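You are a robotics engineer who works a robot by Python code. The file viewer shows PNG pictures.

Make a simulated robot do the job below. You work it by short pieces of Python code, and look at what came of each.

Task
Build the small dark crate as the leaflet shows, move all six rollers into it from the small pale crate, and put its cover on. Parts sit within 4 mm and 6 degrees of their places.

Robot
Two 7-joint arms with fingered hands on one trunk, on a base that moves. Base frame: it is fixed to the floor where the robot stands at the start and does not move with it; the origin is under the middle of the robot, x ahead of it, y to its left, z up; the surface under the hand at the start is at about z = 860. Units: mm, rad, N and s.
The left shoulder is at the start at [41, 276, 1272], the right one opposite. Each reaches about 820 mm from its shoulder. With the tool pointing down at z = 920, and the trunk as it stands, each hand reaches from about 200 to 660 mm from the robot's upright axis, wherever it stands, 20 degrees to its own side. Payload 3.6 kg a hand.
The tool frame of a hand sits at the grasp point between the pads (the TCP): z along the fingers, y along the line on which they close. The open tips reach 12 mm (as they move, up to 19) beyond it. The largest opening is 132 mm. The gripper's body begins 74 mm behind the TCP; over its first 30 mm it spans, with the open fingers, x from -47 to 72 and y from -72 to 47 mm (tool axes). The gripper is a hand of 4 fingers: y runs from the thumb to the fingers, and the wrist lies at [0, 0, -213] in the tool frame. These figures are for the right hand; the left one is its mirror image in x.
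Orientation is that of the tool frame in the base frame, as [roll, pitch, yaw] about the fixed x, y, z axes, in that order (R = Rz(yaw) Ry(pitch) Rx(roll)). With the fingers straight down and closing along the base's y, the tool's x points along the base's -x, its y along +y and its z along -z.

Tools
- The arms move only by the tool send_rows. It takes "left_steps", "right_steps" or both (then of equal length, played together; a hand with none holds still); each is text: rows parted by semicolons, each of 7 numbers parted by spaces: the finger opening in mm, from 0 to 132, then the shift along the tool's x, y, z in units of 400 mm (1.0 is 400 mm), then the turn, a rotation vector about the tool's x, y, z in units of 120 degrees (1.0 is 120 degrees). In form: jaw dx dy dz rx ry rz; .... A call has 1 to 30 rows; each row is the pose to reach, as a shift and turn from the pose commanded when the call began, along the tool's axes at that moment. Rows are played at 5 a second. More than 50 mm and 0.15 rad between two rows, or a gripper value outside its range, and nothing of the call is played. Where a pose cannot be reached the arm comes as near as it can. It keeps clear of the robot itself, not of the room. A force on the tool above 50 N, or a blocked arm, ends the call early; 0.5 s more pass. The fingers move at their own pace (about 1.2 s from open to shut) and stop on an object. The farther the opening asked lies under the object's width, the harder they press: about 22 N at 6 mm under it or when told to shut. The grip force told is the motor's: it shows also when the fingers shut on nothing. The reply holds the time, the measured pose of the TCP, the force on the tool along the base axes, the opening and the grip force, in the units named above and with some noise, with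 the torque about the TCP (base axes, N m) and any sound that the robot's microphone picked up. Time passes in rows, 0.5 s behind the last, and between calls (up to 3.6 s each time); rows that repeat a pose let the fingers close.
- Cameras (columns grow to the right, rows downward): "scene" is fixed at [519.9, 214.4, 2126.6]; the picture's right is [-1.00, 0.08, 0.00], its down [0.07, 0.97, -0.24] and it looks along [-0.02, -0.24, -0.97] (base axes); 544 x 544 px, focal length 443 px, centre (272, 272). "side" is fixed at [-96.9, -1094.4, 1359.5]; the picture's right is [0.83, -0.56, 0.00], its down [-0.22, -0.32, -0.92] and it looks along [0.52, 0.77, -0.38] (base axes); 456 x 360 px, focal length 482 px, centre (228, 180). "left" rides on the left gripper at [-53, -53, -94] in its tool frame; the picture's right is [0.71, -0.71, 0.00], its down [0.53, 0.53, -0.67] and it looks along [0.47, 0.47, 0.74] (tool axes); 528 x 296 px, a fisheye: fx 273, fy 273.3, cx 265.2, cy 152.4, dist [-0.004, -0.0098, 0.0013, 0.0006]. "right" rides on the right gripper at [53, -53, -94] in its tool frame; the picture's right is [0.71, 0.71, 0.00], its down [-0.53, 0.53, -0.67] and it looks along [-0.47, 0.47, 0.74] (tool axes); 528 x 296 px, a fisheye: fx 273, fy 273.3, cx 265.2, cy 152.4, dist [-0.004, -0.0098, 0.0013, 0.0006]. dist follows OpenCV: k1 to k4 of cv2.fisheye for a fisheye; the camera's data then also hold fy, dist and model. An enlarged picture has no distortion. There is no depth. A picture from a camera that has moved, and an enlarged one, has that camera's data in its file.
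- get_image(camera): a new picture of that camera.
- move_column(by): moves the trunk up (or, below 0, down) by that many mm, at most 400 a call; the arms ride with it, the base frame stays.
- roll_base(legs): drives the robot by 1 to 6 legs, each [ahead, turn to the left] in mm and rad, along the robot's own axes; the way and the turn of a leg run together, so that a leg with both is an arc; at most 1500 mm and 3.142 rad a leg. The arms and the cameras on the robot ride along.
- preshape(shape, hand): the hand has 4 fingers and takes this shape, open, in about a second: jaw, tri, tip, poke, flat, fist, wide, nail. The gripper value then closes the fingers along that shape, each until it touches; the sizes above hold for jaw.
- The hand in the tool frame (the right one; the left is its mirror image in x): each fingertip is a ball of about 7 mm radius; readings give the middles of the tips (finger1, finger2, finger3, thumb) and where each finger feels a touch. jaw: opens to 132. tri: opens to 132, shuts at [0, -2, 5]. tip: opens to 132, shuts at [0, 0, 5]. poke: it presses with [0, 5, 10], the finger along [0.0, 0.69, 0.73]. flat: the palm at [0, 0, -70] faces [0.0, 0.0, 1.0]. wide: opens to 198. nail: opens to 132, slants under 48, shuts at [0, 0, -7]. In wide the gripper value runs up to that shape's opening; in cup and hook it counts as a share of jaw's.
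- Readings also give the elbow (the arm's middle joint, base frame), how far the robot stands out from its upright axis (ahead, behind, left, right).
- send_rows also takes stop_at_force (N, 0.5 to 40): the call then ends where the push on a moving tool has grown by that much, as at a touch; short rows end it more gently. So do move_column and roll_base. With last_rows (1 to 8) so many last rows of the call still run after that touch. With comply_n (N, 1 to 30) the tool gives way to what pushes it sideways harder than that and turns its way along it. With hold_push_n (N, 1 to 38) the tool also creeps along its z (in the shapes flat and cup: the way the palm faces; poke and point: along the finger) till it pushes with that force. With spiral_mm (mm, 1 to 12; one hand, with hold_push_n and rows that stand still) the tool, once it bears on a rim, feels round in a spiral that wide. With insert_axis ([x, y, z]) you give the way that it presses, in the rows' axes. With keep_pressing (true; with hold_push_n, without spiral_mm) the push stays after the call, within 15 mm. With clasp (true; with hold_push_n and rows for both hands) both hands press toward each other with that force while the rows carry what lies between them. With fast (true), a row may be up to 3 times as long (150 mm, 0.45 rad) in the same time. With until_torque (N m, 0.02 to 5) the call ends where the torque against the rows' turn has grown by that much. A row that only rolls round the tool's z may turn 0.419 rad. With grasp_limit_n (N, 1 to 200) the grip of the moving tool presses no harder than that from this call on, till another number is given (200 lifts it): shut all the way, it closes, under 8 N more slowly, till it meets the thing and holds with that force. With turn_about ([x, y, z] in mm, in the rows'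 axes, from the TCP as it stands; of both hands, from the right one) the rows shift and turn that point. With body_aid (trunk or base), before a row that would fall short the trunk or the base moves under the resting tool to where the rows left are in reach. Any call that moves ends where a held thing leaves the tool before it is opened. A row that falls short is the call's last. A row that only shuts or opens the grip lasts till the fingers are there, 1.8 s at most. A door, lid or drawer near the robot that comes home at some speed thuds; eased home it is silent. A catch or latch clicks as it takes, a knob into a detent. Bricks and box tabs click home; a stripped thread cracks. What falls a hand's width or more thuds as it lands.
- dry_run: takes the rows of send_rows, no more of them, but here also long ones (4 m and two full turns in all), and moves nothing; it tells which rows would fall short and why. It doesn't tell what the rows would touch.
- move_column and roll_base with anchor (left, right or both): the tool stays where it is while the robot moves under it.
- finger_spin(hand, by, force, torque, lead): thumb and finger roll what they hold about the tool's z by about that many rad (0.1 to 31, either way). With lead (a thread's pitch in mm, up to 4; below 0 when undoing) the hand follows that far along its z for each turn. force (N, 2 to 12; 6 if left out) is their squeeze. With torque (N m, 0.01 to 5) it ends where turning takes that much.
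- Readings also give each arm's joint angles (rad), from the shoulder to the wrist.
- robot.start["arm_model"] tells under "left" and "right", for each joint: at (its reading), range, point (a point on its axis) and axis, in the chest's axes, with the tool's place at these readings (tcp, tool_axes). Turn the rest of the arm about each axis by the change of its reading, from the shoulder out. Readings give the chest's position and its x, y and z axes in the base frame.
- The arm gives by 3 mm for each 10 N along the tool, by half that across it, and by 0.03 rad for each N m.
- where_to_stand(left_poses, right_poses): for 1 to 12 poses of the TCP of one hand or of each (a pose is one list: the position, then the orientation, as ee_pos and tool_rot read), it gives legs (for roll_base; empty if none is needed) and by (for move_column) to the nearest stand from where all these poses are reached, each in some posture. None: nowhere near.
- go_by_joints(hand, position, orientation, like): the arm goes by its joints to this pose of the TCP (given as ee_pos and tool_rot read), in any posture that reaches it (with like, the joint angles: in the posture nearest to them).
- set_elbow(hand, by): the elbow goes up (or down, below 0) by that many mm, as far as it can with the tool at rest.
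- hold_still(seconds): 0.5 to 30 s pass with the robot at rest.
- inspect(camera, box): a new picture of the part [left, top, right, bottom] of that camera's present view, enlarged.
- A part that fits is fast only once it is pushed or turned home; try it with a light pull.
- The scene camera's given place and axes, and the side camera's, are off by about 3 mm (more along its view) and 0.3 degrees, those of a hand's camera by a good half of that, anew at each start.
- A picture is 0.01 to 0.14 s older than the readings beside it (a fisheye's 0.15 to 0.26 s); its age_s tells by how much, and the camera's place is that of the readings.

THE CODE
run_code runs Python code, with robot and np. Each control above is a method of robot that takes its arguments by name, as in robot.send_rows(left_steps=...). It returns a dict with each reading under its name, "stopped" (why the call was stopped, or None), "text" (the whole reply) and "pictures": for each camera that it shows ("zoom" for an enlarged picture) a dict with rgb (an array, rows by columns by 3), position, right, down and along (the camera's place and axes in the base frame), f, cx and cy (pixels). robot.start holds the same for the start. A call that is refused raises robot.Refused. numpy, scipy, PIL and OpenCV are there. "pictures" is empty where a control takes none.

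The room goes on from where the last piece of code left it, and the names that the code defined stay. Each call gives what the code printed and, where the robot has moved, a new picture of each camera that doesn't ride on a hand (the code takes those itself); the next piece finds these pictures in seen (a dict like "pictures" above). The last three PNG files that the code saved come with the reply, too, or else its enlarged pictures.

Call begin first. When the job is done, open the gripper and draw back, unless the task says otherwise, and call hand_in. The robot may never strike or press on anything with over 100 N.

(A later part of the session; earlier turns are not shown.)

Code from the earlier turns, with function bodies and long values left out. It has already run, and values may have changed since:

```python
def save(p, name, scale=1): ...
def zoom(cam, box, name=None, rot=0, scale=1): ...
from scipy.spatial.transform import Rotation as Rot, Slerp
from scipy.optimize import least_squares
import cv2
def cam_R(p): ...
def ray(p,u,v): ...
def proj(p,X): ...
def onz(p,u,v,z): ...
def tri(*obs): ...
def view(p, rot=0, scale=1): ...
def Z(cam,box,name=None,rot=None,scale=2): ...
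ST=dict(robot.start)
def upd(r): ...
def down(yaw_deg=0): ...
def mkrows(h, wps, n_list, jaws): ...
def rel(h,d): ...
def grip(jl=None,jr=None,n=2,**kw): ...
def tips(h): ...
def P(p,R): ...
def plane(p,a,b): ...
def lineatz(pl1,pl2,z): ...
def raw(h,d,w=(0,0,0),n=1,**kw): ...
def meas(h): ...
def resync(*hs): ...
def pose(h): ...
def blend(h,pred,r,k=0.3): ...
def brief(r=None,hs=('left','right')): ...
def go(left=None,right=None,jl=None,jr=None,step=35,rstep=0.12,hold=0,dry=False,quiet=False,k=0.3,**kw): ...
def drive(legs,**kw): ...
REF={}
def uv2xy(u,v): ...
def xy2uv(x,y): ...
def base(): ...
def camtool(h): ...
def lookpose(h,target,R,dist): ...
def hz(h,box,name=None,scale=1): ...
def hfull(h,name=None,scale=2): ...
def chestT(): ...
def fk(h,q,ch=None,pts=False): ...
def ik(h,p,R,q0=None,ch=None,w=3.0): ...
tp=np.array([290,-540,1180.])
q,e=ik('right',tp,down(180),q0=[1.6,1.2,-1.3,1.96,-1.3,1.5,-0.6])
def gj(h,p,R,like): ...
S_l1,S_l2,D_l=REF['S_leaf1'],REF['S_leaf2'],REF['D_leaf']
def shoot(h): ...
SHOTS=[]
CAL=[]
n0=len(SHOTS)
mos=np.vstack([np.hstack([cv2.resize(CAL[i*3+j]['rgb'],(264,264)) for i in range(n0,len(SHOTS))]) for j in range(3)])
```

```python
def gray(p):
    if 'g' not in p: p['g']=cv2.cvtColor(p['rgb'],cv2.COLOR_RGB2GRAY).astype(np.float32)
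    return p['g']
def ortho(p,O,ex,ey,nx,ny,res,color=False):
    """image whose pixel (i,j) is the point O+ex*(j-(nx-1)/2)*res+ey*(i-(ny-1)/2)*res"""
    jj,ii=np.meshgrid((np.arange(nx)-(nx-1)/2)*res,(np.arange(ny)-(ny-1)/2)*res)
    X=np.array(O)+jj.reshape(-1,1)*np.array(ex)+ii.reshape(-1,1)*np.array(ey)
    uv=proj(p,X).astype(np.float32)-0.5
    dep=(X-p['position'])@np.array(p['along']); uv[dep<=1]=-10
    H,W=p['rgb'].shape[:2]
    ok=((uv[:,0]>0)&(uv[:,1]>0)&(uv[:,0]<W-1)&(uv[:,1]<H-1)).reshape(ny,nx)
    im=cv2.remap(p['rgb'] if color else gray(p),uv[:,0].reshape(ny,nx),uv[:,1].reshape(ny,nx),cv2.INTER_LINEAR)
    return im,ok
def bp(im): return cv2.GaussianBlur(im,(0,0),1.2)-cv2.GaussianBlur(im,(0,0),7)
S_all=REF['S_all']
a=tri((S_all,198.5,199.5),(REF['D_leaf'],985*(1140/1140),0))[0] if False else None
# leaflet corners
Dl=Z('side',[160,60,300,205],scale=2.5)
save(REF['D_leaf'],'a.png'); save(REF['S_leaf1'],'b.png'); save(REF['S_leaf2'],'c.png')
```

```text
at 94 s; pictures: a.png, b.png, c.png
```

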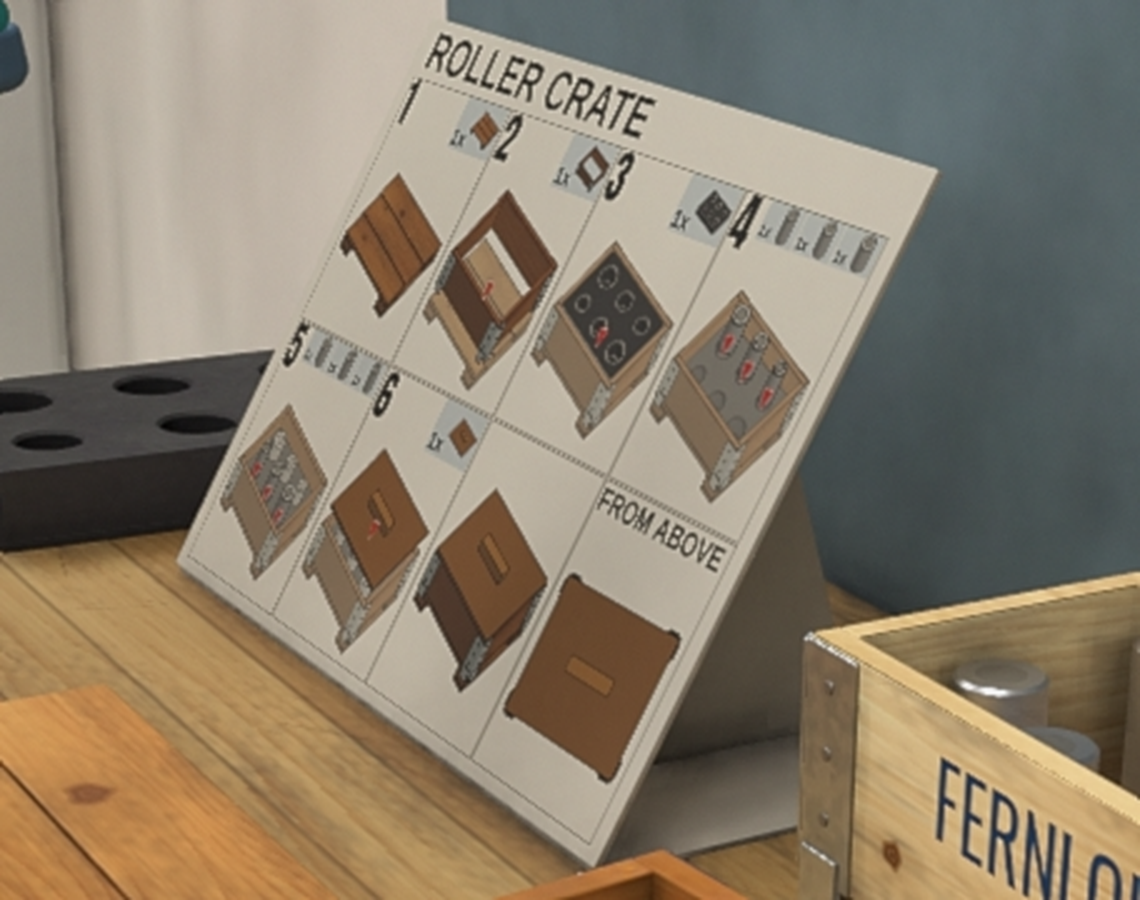

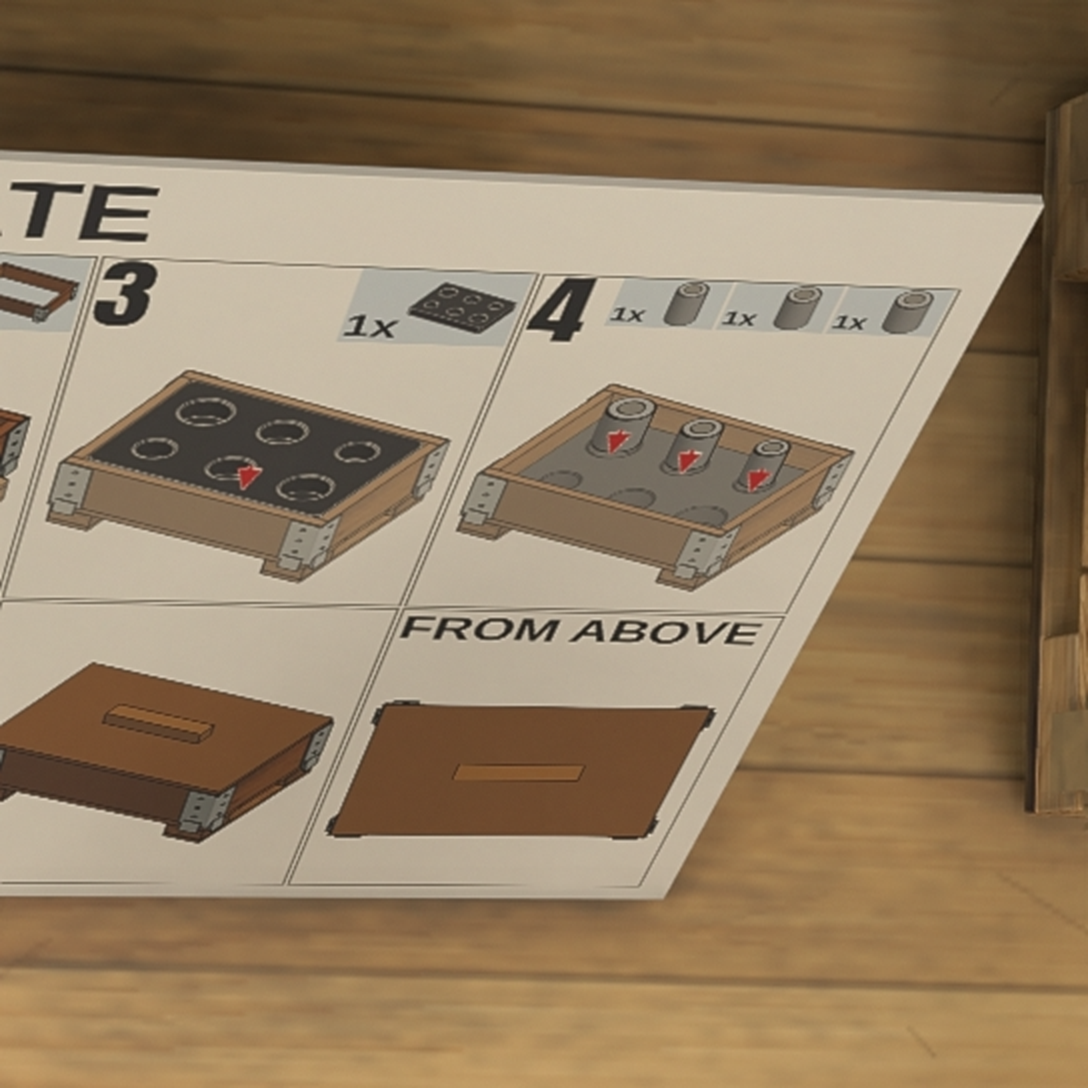

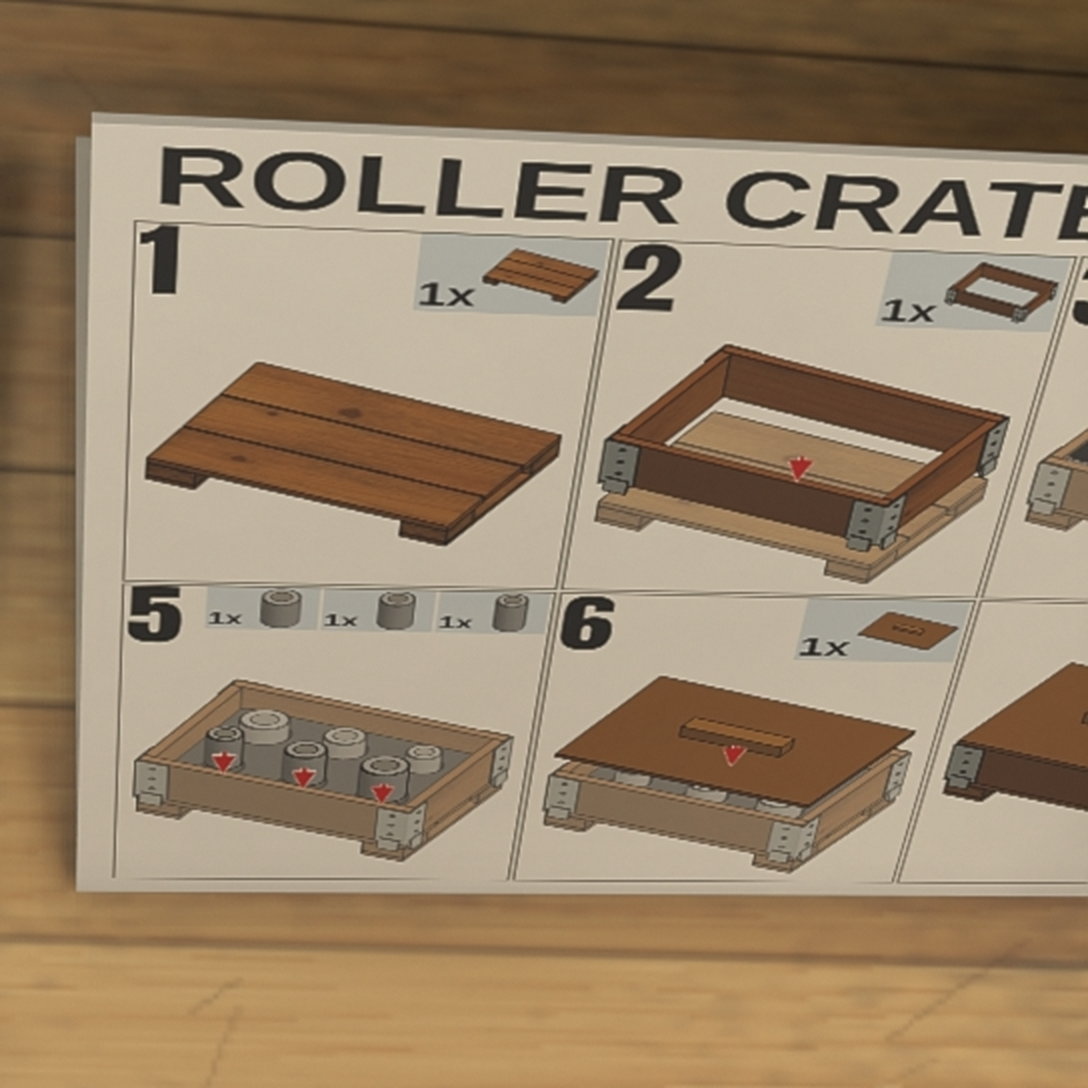

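```python
LTR=tri((S_l1,1043,204),(D_l,936,168))[0]; LBR=tri((S_l1,663,898),(D_l,594,866))[0]; LBL=tri((S_l2,77,891),(D_l,178,563))[0]
print(LTR,LBR,LBL)
def unit(a): a=np.array(a,float); return a/np.linalg.norm(a)
lex=unit(LBR-LBL); ley=unit((LBR-LTR)-lex*((LBR-LTR)@lex))
pex=unit([-0.098,-0.995,0]); pey=unit([-0.995,0.098,0])
fex=unit(np.array([496.6,-610.1,0])-[527.6,-329.7,0])
planes=[('leafR',S_l1,LBR-lex*105-ley*130,lex,ley,190,240),('leafL',S_l2,LBL+lex*105-ley*130,lex,ley,190,240),
 ('pal',REF['S_pal'],[288,-157,902],pex,pey,256,176),
 ('cov',REF['S_cov'],[315,318,876],np.array([0,-1,0.]),np.array([-1,0,0.]),240,170),
 ('paleF',REF['D_pale'],[513,-470,945],fex,np.array([0,0,-1.]),190,60),
 ('tab',REF['S_col'],[330,-560,858],np.array([0,-1,0.]),np.array([-1,0,0.]),100,90)]
for k,p in REF.items(): p['cam']='scene' if k[0]=='S' else 'side'
VIEWS=[p for k,p in REF.items() if k!='S_all']+CAL
RES=0.4; PS=61; SR=28
PTS=[];OBS=[]
for name,ref,O,ex,ey,w,hh in planes:
    nx,ny=int(w/RES),int(hh/RES)
    im,ok=ortho(ref,O,ex,ey,nx,ny,RES)
    c=cv2.goodFeaturesToTrack(cv2.GaussianBlur(im,(0,0),1.5),22,0.02,55,mask=cv2.erode(ok.astype(np.uint8),np.ones((61,61),np.uint8)),blockSize=21)
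    nrm=np.cross(ey,ex); cnt=0
    for (j,i) in c[:,0]:
        X=np.array(O)+ex*(j-(nx-1)/2)*RES+ey*(i-(ny-1)/2)*RES
        T,_=ortho(ref,X,ex,ey,PS+20,PS+20,RES); T=bp(T)[10:-10,10:-10]
        obs=[]
        for vi,p in enumerate(VIEWS):
            if p is ref: obs.append((vi,proj(p,X)[0])); continue
            dv=unit(p['position']-X)
            if abs(dv@nrm)<0.35: continue
            I,ok2=ortho(p,X,ex,ey,PS+2*SR,PS+2*SR,RES)
            if not ok2.all(): continue
            m=cv2.matchTemplate(bp(I),T,cv2.TM_CCOEFF_NORMED); _,mx,_,(a,b)=cv2.minMaxLoc(m)
            if mx<0.78 or not(0<a<2*SR and 0<b<2*SR): continue
            m2=m.copy(); m2[max(b-6,0):b+7,max(a-6,0):a+7]=-1
            if m2.max()>mx-0.12: continue
            da=0.5*(m[b,a-1]-m[b,a+1])/(m[b,a-1]-2*mx+m[b,a+1]); db=0.5*(m[b-1,a]-m[b+1,a])/(m[b-1,a]-2*mx+m[b+1,a])
            obs.append((vi,proj(p,X+ex*(a+da-SR)*RES+ey*(b+db-SR)*RES)[0]))
        if len(obs)>=3:
            OBS+=[(len(PTS),vi,uv) for vi,uv in obs]; PTS.append(X); cnt+=1
    print(name,cnt,len(OBS))
from collections import Counter
print(Counter(VIEWS[o[1]].get('cam') or (VIEWS[o[1]]['hand'],VIEWS[o[1]]['shot']) for o in OBS))
```

```text
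[ 662.84 -231.69 1124.67] [ 513.3  -220.62  865.03] [545.63 197.08 864.18]
leafR 19 136
leafL 16 203
pal 7 346
cov 7 368
paleF 10 432
tab 3 448
Counter({'side': 70, 'scene': 52, ('left', 3): 40, ('left', 2): 38, ('left', 1): 36, ('right', 6): 33, ('left', 5): 32, ('left', 0): 31, ('right', 9): 26, ('right', 8): 25, ('left', 4): 20, ('right', 11): 20, ('right', 10): 19, ('right', 7): 6})
at 94 s; pictures: none, as the robot has not moved
```

```python
def adj(p,dt,dr):
    q=dict(p); R=Rot.from_rotvec(dr)
    q['position']=np.array(p['position'])+dt
    for k in('right','down','along'): q[k]=R.apply(np.array(p[k],float))
    return q
def handadj(p,he,tcp):
    """camera of a hand picture: hand-eye correction he (tool axes), true tool pose tcp"""
    pm,Rm=p['tcpm']; pt,Rt=tcp; q=dict(p)
    c=Rm.inv().apply(np.array(p['position'])-pm)+he[:3]
    q['position']=pt+Rt.apply(c); R=Rt*Rot.from_rotvec(he[3:])*Rm.inv()
    for k in('right','down','along'): q[k]=R.apply(np.array(p[k],float))
    return q
ns=len(SHOTS); npnt=len(PTS)
def unpack(x):
    C={n:x[i*6:i*6+6]*[1,1,1,1e-3,1e-3,1e-3] for i,n in enumerate(['scene','side','left','right'])}
    S=x[24:24+6*ns].reshape(ns,6); X=x[24+6*ns:].reshape(-1,3)
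    V=[]
    for p in VIEWS:
        if 'cam' in p: V.append(adj(p,C[p['cam']][:3],C[p['cam']][3:]))
        else:
            s=S[p['shot']]; pm,Rm=p['tcpm']
            V.append(handadj(p,C[p['hand']],(pm+s[:3],Rot.from_rotvec(s[3:]*1e-3)*Rm)))
    return C,S,X,V
byv={}
for k,(pi,vi,uv) in enumerate(OBS): byv.setdefault(vi,[]).append(k)
oi=np.array([o[0] for o in OBS]); ouv=np.array([o[2] for o in OBS])
def resid(x,rawr=False):
    C,S,X,V=unpack(x); r=np.zeros((len(OBS),2))
    for vi,ks in byv.items():
        p=V[vi]; d=np.linalg.norm(X[oi[ks]]-p['position'],axis=1)
        r[ks]=(proj(p,X[oi[ks]])-ouv[ks])*(d/p['f'])[:,None]
    if rawr: return r
    rr=r.ravel()/0.15; rr=np.sign(rr)*np.sqrt(2*np.log1p(rr**2/2)*1.0) if ROB else rr
    pri=np.r_[x[:12]/np.tile([3,3,3,5,5,5],2), x[12:24]/np.tile([1.8,1.8,1.8,3,3,3],2),(S/[.9,.9,.9,1.5,1.5,1.5]).ravel()]
    return np.r_[rr,pri]
x0=np.r_[np.zeros(24+6*ns),np.array(PTS).ravel()]
ROB=False; s=least_squares(resid,x0,max_nfev=8); ROB=True; s=least_squares(resid,s.x,max_nfev=25)
C,S,X,V=unpack(s.x); r=resid(s.x,True); e=np.linalg.norm(r,axis=1)
print('median',np.median(e),'90%',np.percentile(e,90),'max',e.max())
print(s.x[:24].reshape(4,6)); print(S)
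cov=np.linalg.inv(s.jac.T@s.jac); print(np.sqrt(np.diag(cov))[:24].reshape(4,6))
print(np.c_[X,X-np.array(PTS)][35:])
```

```text
median 0.08020696454885565 90% 0.1817837466318989 max 1.3957527955235542
[[-2.31  0.28 -1.8   0.46  1.37 -1.36]
 [ 2.4   3.69 -0.48 -0.26 -3.27  2.06]
 [ 1.13 -0.61 -0.21 -0.65 -0.43 -1.04]
 [-0.48 -1.3  -0.68  0.08  0.86  1.3 ]]
[[-0.21  0.8   0.81 -0.1   0.03 -0.43]
 [ 0.44  0.04 -0.34  0.4   0.88 -0.65]
 [-0.28  0.15 -0.1   1.16 -0.56  0.24]
 [ 0.07  0.13 -0.71 -0.8  -0.92 -0.51]
 [-0.2   0.38  0.55 -0.32  1.1  -0.49]
 [ 0.13  0.66 -0.16  1.59 -0.93  2.03]
 [-0.01 -0.58 -0.81  0.12 -0.46 -0.04]
 [ 0.03 -0.06 -0.4  -0.32 -0.13  0.62]
 [-0.63 -0.35 -0.26 -0.55  0.19 -0.25]
 [ 0.08 -0.67  1.63  1.72  0.96  0.86]
 [ 0.05 -0.16 -0.26 -1.29  0.61  0.36]
 [ 0.53 -0.71  0.28 -1.8  -0.6  -1.8 ]]
[[1.01 0.98 1.66 0.53 0.69 1.27]
 [1.32 1.45 1.2  0.49 0.52 1.27]
 [0.46 0.45 1.15 0.64 0.63 1.35]
 [0.42 0.41 1.15 0.65 0.68 1.35]]
[[ 226.54  -71.13  907.     -2.73    2.71    5.  ]
 [ 336.68 -120.82  906.98   -3.43    2.93    4.98]
 [ 276.06 -175.22  907.02   -3.19    3.23    5.02]
 [ 347.98 -139.88  907.05   -3.5     3.07    5.05]
 [ 295.56 -104.37  907.06   -3.18    2.84    5.06]
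 [ 333.56 -252.04  907.     -3.61    3.65    5.  ]
 [ 215.52 -201.5   906.96   -2.84    3.5     4.96]
 [ 260.49  343.73  879.33   -2.91    0.73    3.33]
 [ 258.44  267.17  879.34   -2.96    0.97    3.34]
 [ 260.11  306.25  879.33   -2.89    0.85    3.33]
 [ 264.7   228.95  879.22   -3.1     1.15    3.22]
 [ 275.91  253.26  879.24   -3.09    1.06    3.24]
 [ 278.81  283.09  879.34   -2.99    0.89    3.34]
 [ 276.83  326.6   879.28   -2.97    0.8     3.28]
 [ 512.66 -446.21  964.     -3.06   -0.85    4.8 ]
 [ 516.32 -413.76  966.3    -3.01   -1.01    4.7 ]
 [ 508.91 -479.85  953.82   -3.08   -0.7     5.02]
 [ 506.75 -498.44  973.71   -3.17   -0.61    4.91]
 [ 508.13 -486.69  930.91   -3.11   -0.79    5.31]
 [ 512.86 -444.4   931.23   -3.09   -1.04    5.23]
 [ 505.42 -511.17  952.33   -3.09   -0.61    5.13]
 [ 520.31 -377.88  933.77   -3.02   -1.31    4.97]
 [ 510.43 -465.57  977.27   -3.15   -0.74    4.87]
 [ 503.78 -524.6   979.47   -3.25   -0.53    5.07]
 [ 363.96 -603.62  861.97   -4.44    4.98    3.97]
 [ 293.33 -525.24  862.9    -4.27    4.96    4.9 ]
 [ 306.82 -507.28  861.94   -3.98    4.52    3.94]]
at 94 s; pictures: none, as the robot has not moved
```

```python
CC=C
def fix(p,cam=None):
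    cam=cam or p.get('cam') or p.get('hand')
    if p.get('fixed'): return p
    q=adj(p,CC[cam][:3],CC[cam][3:]) if cam in('scene','side') else handadj(p,CC[cam],p['tcpm'])
    q['fixed']=True; return q
for v in V: v['fixed']=True
RF=dict(zip([k for k in REF if k!='S_all'],V)); HV=V[len(RF):]
def ZZ(cam,box,name=None,scale=None):
    p=Z(cam,box,name,scale=scale or (2 if cam=='scene' else 2.5)); p['cam']=cam; return fix(p)
_sc=fix(dict(REF['S_all']),'scene'); _sd=fix(dict(robot.start['pictures']['side']),'side')
def ZA(cam,X,size,name=None,scale=None):
    """zoom on world point X, size mm across"""
    c=_sc if cam=='scene' else _sd
    u,v=proj(c,X)[0]; r=size/2*c['f']/np.linalg.norm(np.array(X)-c['position'])
    H,W=c['rgb'].shape[:2]; rv=r*H/W
    return ZZ(cam,[int(max(u-r,0)),int(max(v-rv,0)),int(min(u+r,W)),int(min(v+rv,H))],name,scale)
def colf(p):
    if 'cf' not in p: p['cf']=cv2.GaussianBlur(p['rgb'].astype(np.float32),(0,0),0.8)
    return p['cf']
def edgesearch(p,X,T,rng):
    """X samples, T tangents; returns uv of strongest edge within rng mm, normal, strength"""
    uv=proj(p,X); t=proj(p,X+T*1.0)-uv; t/=np.linalg.norm(t,axis=1)[:,None]; n=np.c_[-t[:,1],t[:,0]]
    sc=p['f']/np.linalg.norm(X-p['position'],axis=1)
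    s=np.linspace(-1,1,41)[None,:]*(rng*sc)[:,None]
    prof=0
    for k in(-2,-1,0,1,2):
        g=uv[:,None,:]+n[:,None,:]*s[:,:,None]+t[:,None,:]*k*1.0-0.5
        a=cv2.remap(colf(p),(g[...,0]+n[:,None,0]*.7).astype(np.float32),(g[...,1]+n[:,None,1]*.7).astype(np.float32),cv2.INTER_LINEAR)
        b=cv2.remap(colf(p),(g[...,0]-n[:,None,0]*.7).astype(np.float32),(g[...,1]-n[:,None,1]*.7).astype(np.float32),cv2.INTER_LINEAR)
        prof=prof+(a-b)/5
    G=np.linalg.norm(prof,axis=2); i=G.argmax(1); st=G.max(1); H,W=p['rgb'].shape[:2]
    ok=(i>0)&(i<40)&(uv[:,0]>8)&(uv[:,1]>8)&(uv[:,0]<W-8)&(uv[:,1]<H-8)&((X-p['position'])@p['along']>5)
    return uv+n*s[np.arange(len(X)),i][:,None],n,st,ok,sc
def fitmodel(model,x0,views,rngs=(4,2.5,1.5,1.2),minst=4,prior=None,show=None):
    x=np.array(x0,float); x00=x.copy()
    for rng in rngs:
        D=[]
        for vi,p in enumerate(views):
            Xs,Ts=model(x,p); m,n,st,ok,sc=edgesearch(p,Xs,Ts,rng); ok&=st>minst
            D.append((m,n,ok,sc))
        def f(y):
            r=[]
            for p,(m,n,ok,sc) in zip(views,D):
                Xs,_=model(y,p); r.append((((proj(p,Xs)-m)*n).sum(1)/sc)[ok])
            if prior is not None: r.append((y-x00)/np.array(prior)*0.3)
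            return np.concatenate(r)
        s=least_squares(f,x,loss='cauchy',f_scale=0.3); x=s.x
    print('fit',x,'n',len(s.fun),'med %.2f'%np.median(abs(s.fun)),'inl %.2f'%np.mean(abs(s.fun)<0.5))
    if show:
        for p,(m,n,ok,sc),name in zip(views,D,show):
            if name is None: continue
            im=p['rgb'].copy()
            for u,v in proj(p,model(x,p)[0]): cv2.circle(im,(int(u-.5+.5),int(v)),1,(0,255,0),-1)
            save(im,name)
    return x
def frame(cx,cy,z,yaw,rx=0,ry=0):
    R=Rot.from_euler('z',np.radians(yaw))*Rot.from_rotvec(np.radians([rx,ry,0])); return np.array([cx,cy,z]),R
def rectpts(W,L,z=0,mx=8,my=8,step=5):
    """W along local x, L along local y"""
    xs=np.arange(-W/2+mx,W/2-mx+.01,step)[:,None] if False else np.linspace(-W/2+mx,W/2-mx,30)
    ys=np.linspace(-L/2+my,L/2-my,40); P_=[];T=[]
    for s in(-1,1):
        P_.append(np.c_[xs,np.full(30,s*L/2),np.full(30,z)]); T.append(np.tile([1,0,0],(30,1)))
        P_.append(np.c_[np.full(40,s*W/2),ys,np.full(40,z)]); T.append(np.tile([0,1,0],(40,1)))
    return np.vstack(P_),np.vstack(T).astype(float)
def place(fr,PT): return fr[0]+fr[1].apply(PT[0]),fr[1].apply(PT[1])
def cat(*a): return np.vstack([x[0] for x in a]),np.vstack([x[1] for x in a])
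m_pal=lambda x,p: place(frame(*x[:4]),rectpts(x[4],x[5]))
hv=[v for i,v in enumerate(HV) if i%3==0]
PAL=fitmodel(m_pal,[285,-154,907,-5.7,200,280],[RF['S_pal'],RF['D_pal']]+hv[:5]+hv[8:11],rngs=(3,2,1.2,1),show=['a.png'])
m_col=lambda x,p: place(frame(*x[:4]),cat(rectpts(x[4],x[5],mx=35,my=35),rectpts(x[4]-2*x[6],x[5]-2*x[6])))
COL=fitmodel(m_col,[317.5,-535,966,1,200,280,10],[RF['S_col'],RF['D_col']]+HV,show=['b.png','c.png'])
```

```text
fit [ 284.27 -154.35  906.37   -5.73  198.07  277.94] n 1269 med 0.16 inl 0.88
fit [ 318.34 -533.74  965.04    0.71  198.46  278.26   11.4 ] n 2613 med 0.13 inl 0.88
at 94 s; pictures: a.png, b.png, c.png
```

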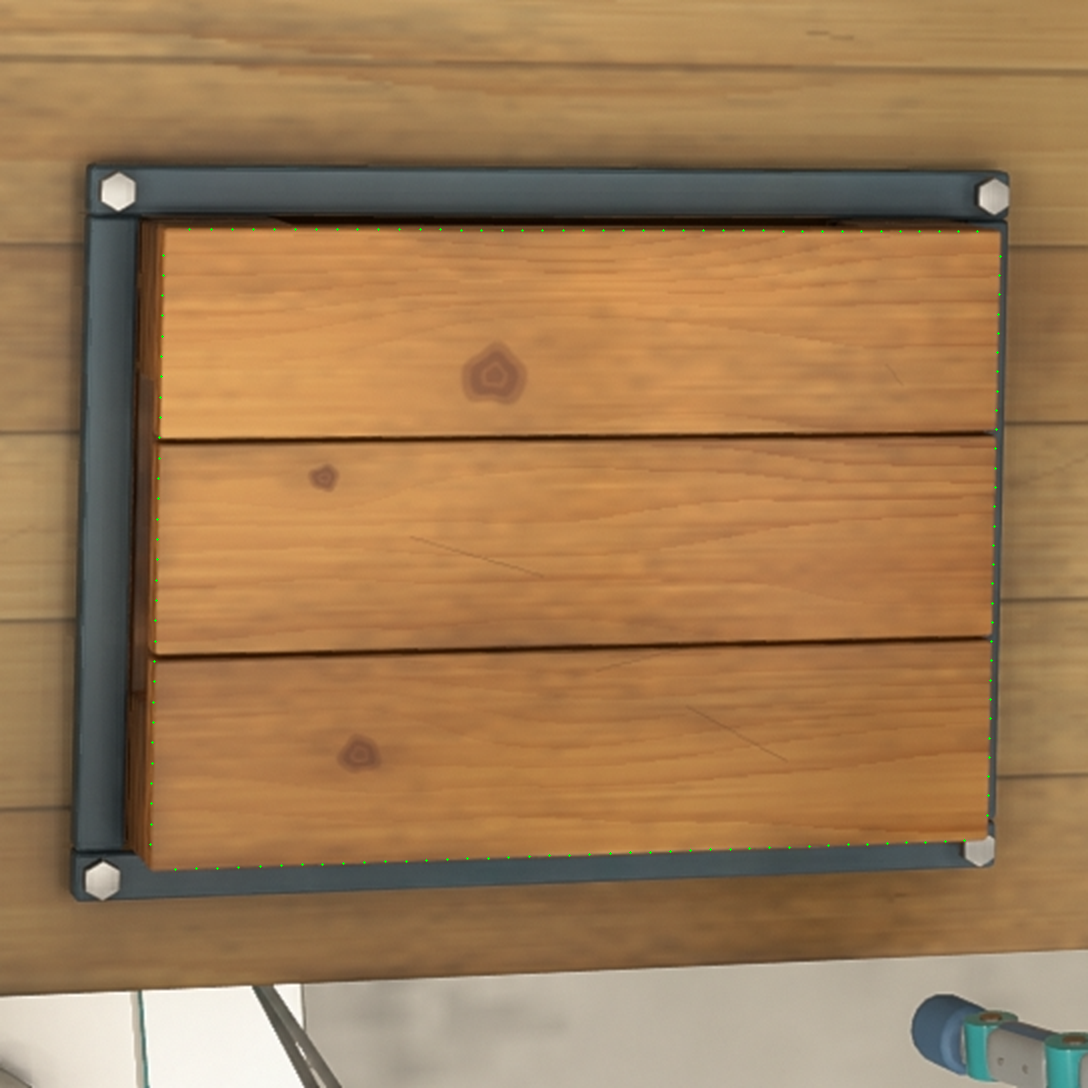

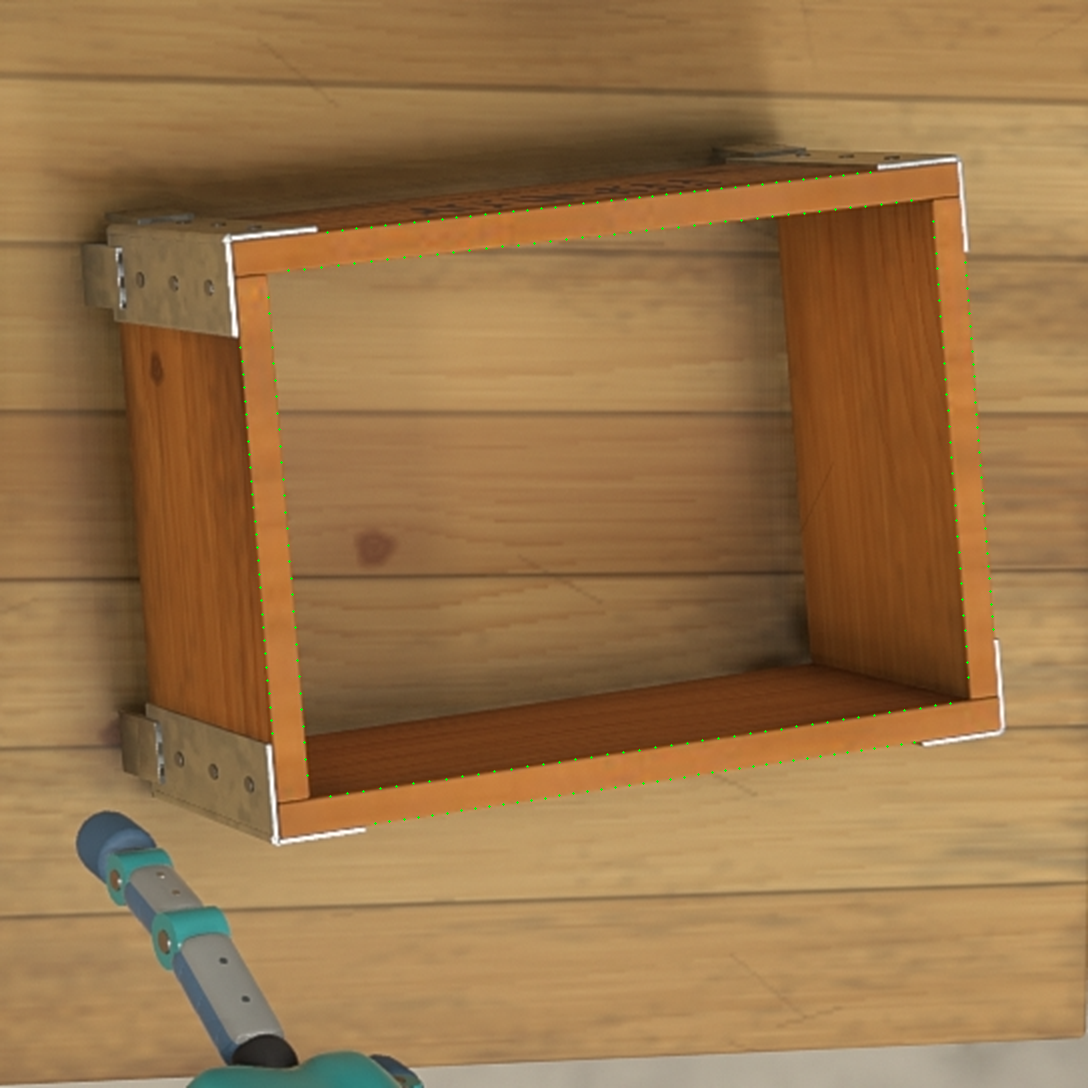

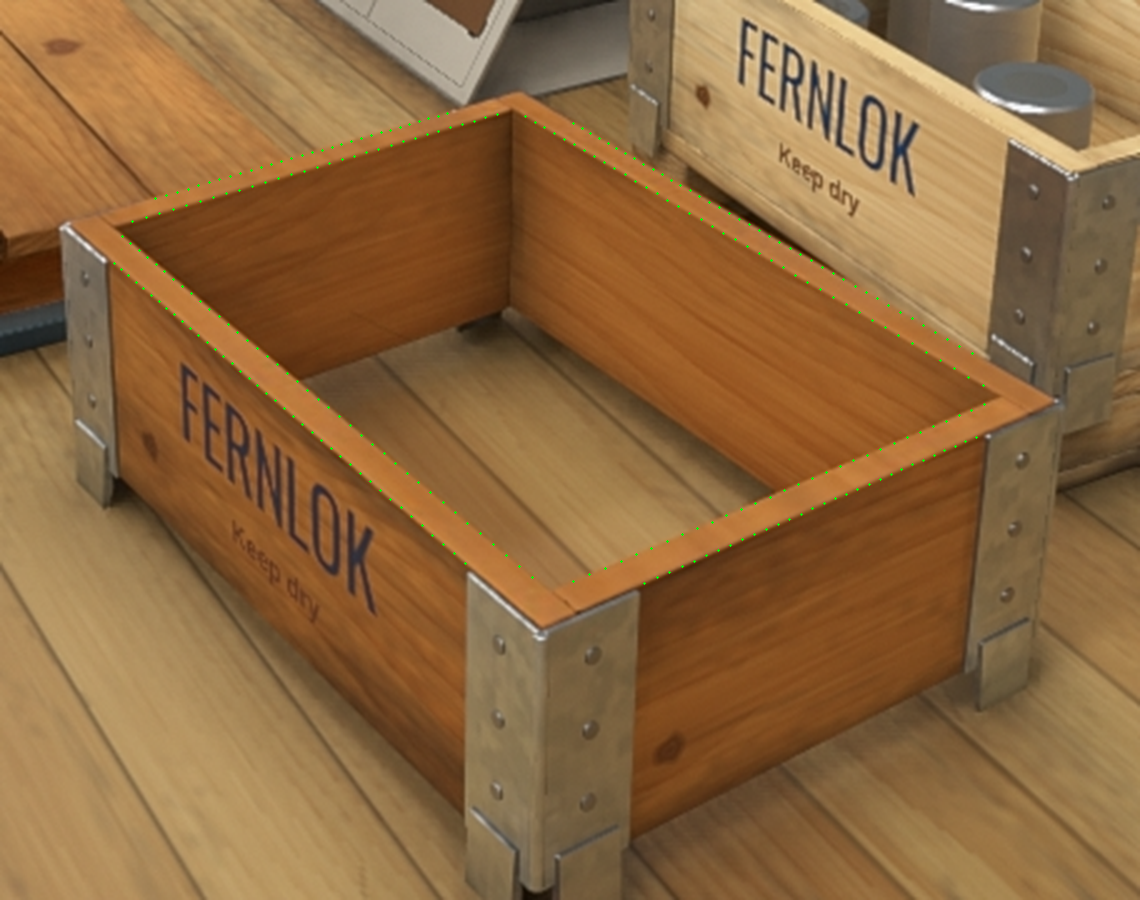

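```python
def colgrips(c,z,yaw):
    R=Rot.from_euler('z',np.radians(yaw)); o=R.apply([0,(COL[5]-COL[6])/2,0]); c=np.array([c[0],c[1],z])
    return (c+o,down(yaw+135)),(c-o,down(yaw+45))
seq=[colgrips(COL,1060,COL[3]),colgrips(COL,945,COL[3]),colgrips(COL,1010,COL[3]),colgrips(PAL,1010,PAL[3]),colgrips(PAL,975,PAL[3])]
go(left=[s[0] for s in seq],right=[s[1] for s in seq],step=150,rstep=0.5,dry=True)
```

```text
every row is in reach
left fingertips at the last pose, as now bent (base frame): [[250.0, 35.0, 970.0], [240.0, -68.0, 970.0], [343.0, -78.0, 970.0], [353.0, 25.0, 970.0]]
right fingertips at the last pose, as now bent (base frame): [[216.0, -333.0, 970.0], [226.0, -231.0, 970.0], [327.0, -241.0, 970.0], [318.0, -344.0, 970.0]]
at 94 s; pictures: scene, side
```

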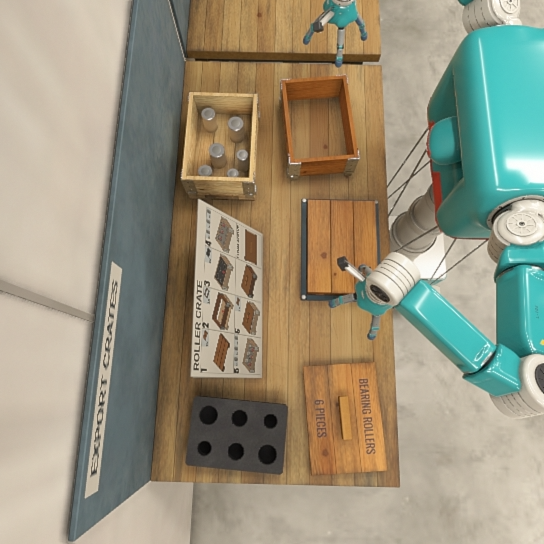

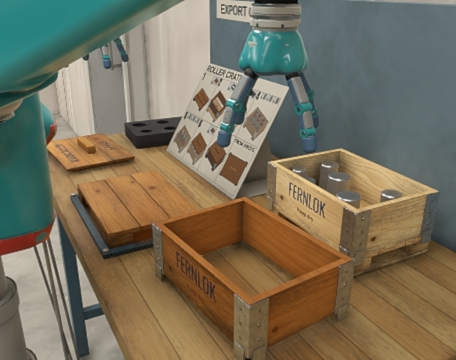

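```python
a,b=colgrips(COL,1080,COL[3]); go(left=a,right=b,jl=60,jr=60)
a,b=colgrips(COL,990,COL[3]); go(left=a,right=b,step=25,hold=1)
print(ST['left_joint angles'],ST['right_joint angles'],ST['left_fingertips'])
hfull('left','a.png'); hfull('right','b.png'); ZA('side',[318,-534,980],420,'c.png')
```

```text
left est [ 316.13 -400.55 1079.55] meas [ 314.8 -401.1 1078.5] yaw 135.7 z [-1  2] F [0.4, 0.7, 1.0] T [-0.02, 0.01, 0.01] w 59.6 g 0.0
right est [ 320.03 -667.02 1080.12] meas [ 320.1 -666.7 1080.4] yaw 45.5 z [-3  0] F [0.1, 0.6, -1.0] T [-0.01, -0.01, 0.01] w 58.7 g 0.0
left est [ 316.73 -400.61  989.61] meas [ 316.8 -401.3  988.7] yaw 135.6 z [-2  0] F [-0.3, 0.3, 0.1] T [-0.04, 0.01, 0.0] w 59.6 g 0.0
right est [ 320.12 -667.44  989.73] meas [ 320.4 -668.1  989.1] yaw 45.6 z [0 3] F [-0.5, -0.4, -0.3] T [0.04, 0.01, -0.02] w 58.7 g 0.0
[1.6, 0.208, -1.48, 1.417, -1.543, 1.363, 2.402] [1.716, 1.246, -2.009, 1.929, -1.41, 0.995, 1.566] [[-36.8, -0.4, 5.4], [0.1, 35.8, 5.6], [36.8, -0.3, 5.1], [-0.2, -37.2, 5.4]]
at 100 s; pictures: scene, side, a.png, b.png, c.png
```

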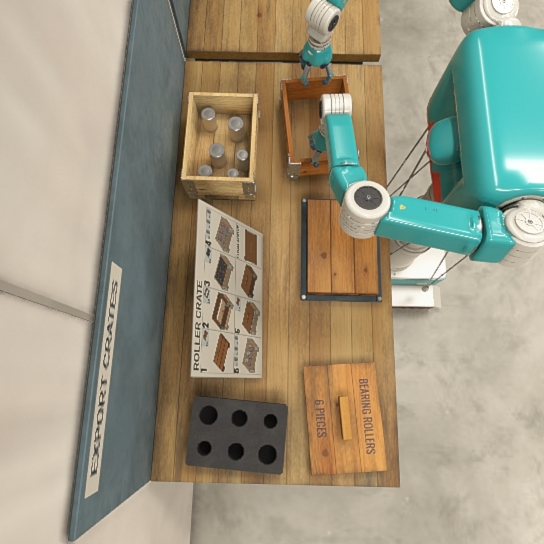

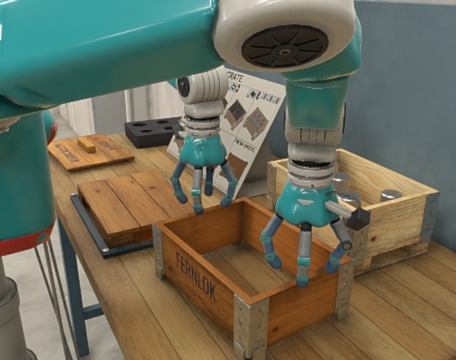

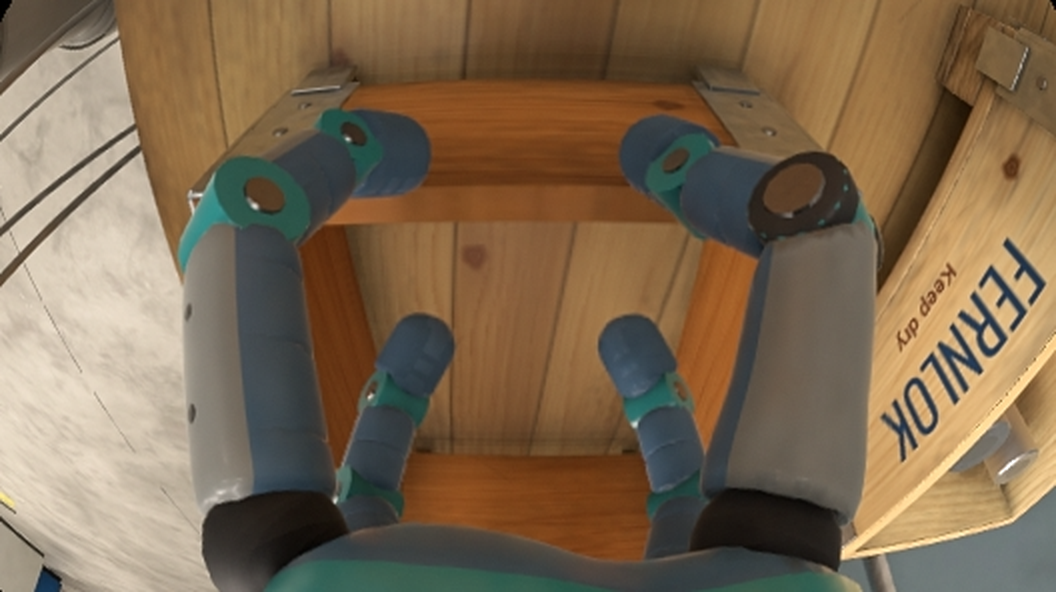

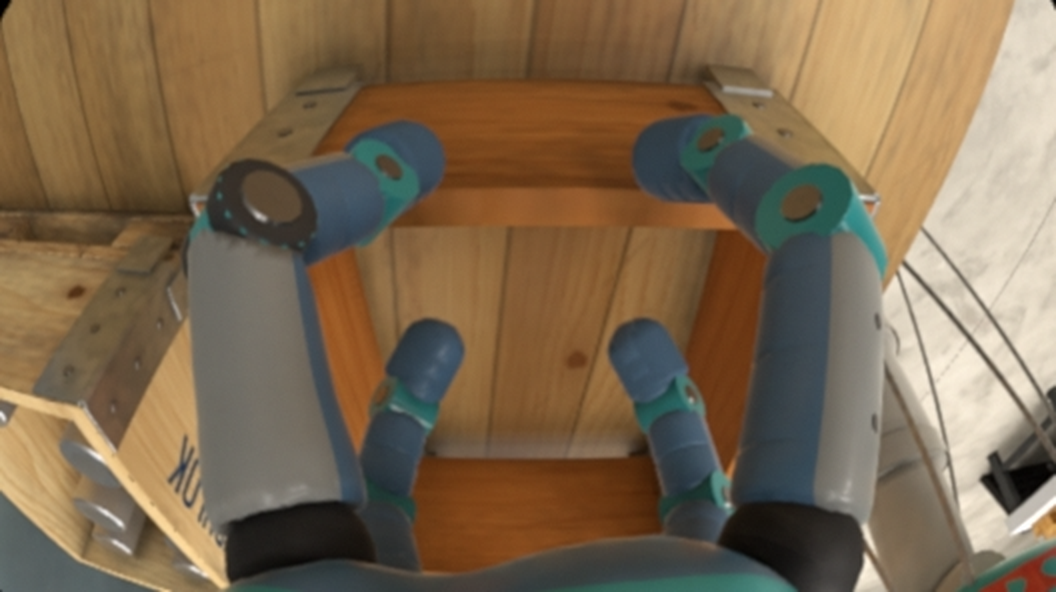

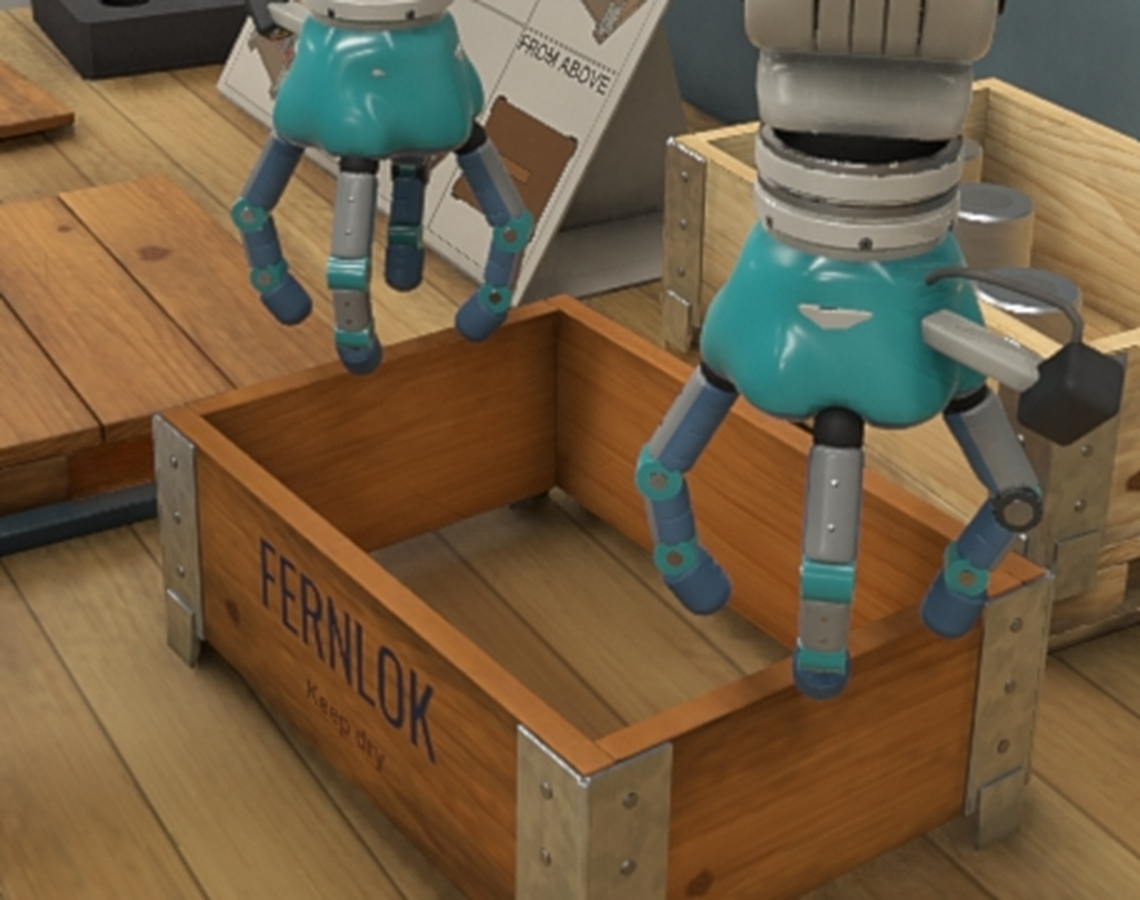

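```python
a,b=colgrips(COL,945,COL[3]); r=go(left=a,right=b,step=12,stop_at_force=6)
if not r['stopped']:
    grip(jl=36,jr=36); r=grip(jl=10,jr=10,n=4,grasp_limit_n=20); print(r['left_fingertips'],r['right_fingertips'])
hfull('left','a.png'); hfull('right','b.png'); ZA('side',[318,-534,960],420,'c.png')
```

```text
left est [ 316.4  -400.25  945.69] meas [ 315.7 -400.1  947.3] yaw 135.6 z [-1 -1] F [0.7, -0.4, -0.6] T [0.0, 0.02, 0.01] w 59.6 g 0.1
right est [ 319.7  -667.26  944.91] meas [ 319.  -667.5  944.7] yaw 45.6 z [2 1] F [-0.2, 0.3, 0.5] T [-0.01, -0.01, 0.01] w 58.7 g 0.1
left est [ 316.4  -400.25  945.69] meas [ 315.7 -400.2  947.5] yaw 135.7 z [-1 -1] F [-0.4, -0.9, 0.7] T [-0.01, -0.01, 0.0] w 36.5 g 0.1
right est [ 319.7  -667.26  944.91] meas [ 318.7 -667.7  944.9] yaw 45.6 z [0 3] F [-0.8, 0.4, 0.2] T [0.03, -0.01, -0.01] w 34.9 g 0.0
  >> left_mean force: [0.05, 0.05, -0.07] | right_mean force: [-0.03, -0.23, 0.12]
left est [ 316.4  -400.25  945.69] meas [ 317.3 -398.7  946.6] yaw 135.7 z [-1 -1] F [0.0, 1.6, 0.5] T [-0.04, 0.05, 0.03] w 19.5 g 19.7
right est [ 319.7  -667.26  944.91] meas [ 319.  -668.   944.2] yaw 45.6 z [0 3] F [-0.9, -1.7, -0.3] T [-0.02, 0.03, 0.03] w 20.6 g 14.7
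  >> left_mean force: [0.01, 0.64, 0.28] | left_touch: [[-12.0, 3.1, 6.0], [-2.9, 11.2, 6.7], [11.9, -3.3, 5.4], [2.5, -10.9, 4.2]] | right_mean force: [0.04, -0.98, 0.12] | right_touch: [[12.0, 2.8, 4.2], [3.5, 11.4, 4.2], [-10.5, -2.7, 5.3], [-2.8, -11.7, 3.4]]
[[-14.3, 0.1, 3.7], [0.3, 14.2, 4.0], [14.4, 0.2, 3.5], [-0.4, -14.1, 4.3]] [[13.8, 0.0, 4.4], [-0.1, 14.1, 4.0], [-14.7, 0.1, 3.9], [-0.6, -14.0, 4.7]]
at 106 s; pictures: scene, side, a.png, b.png, c.png
```

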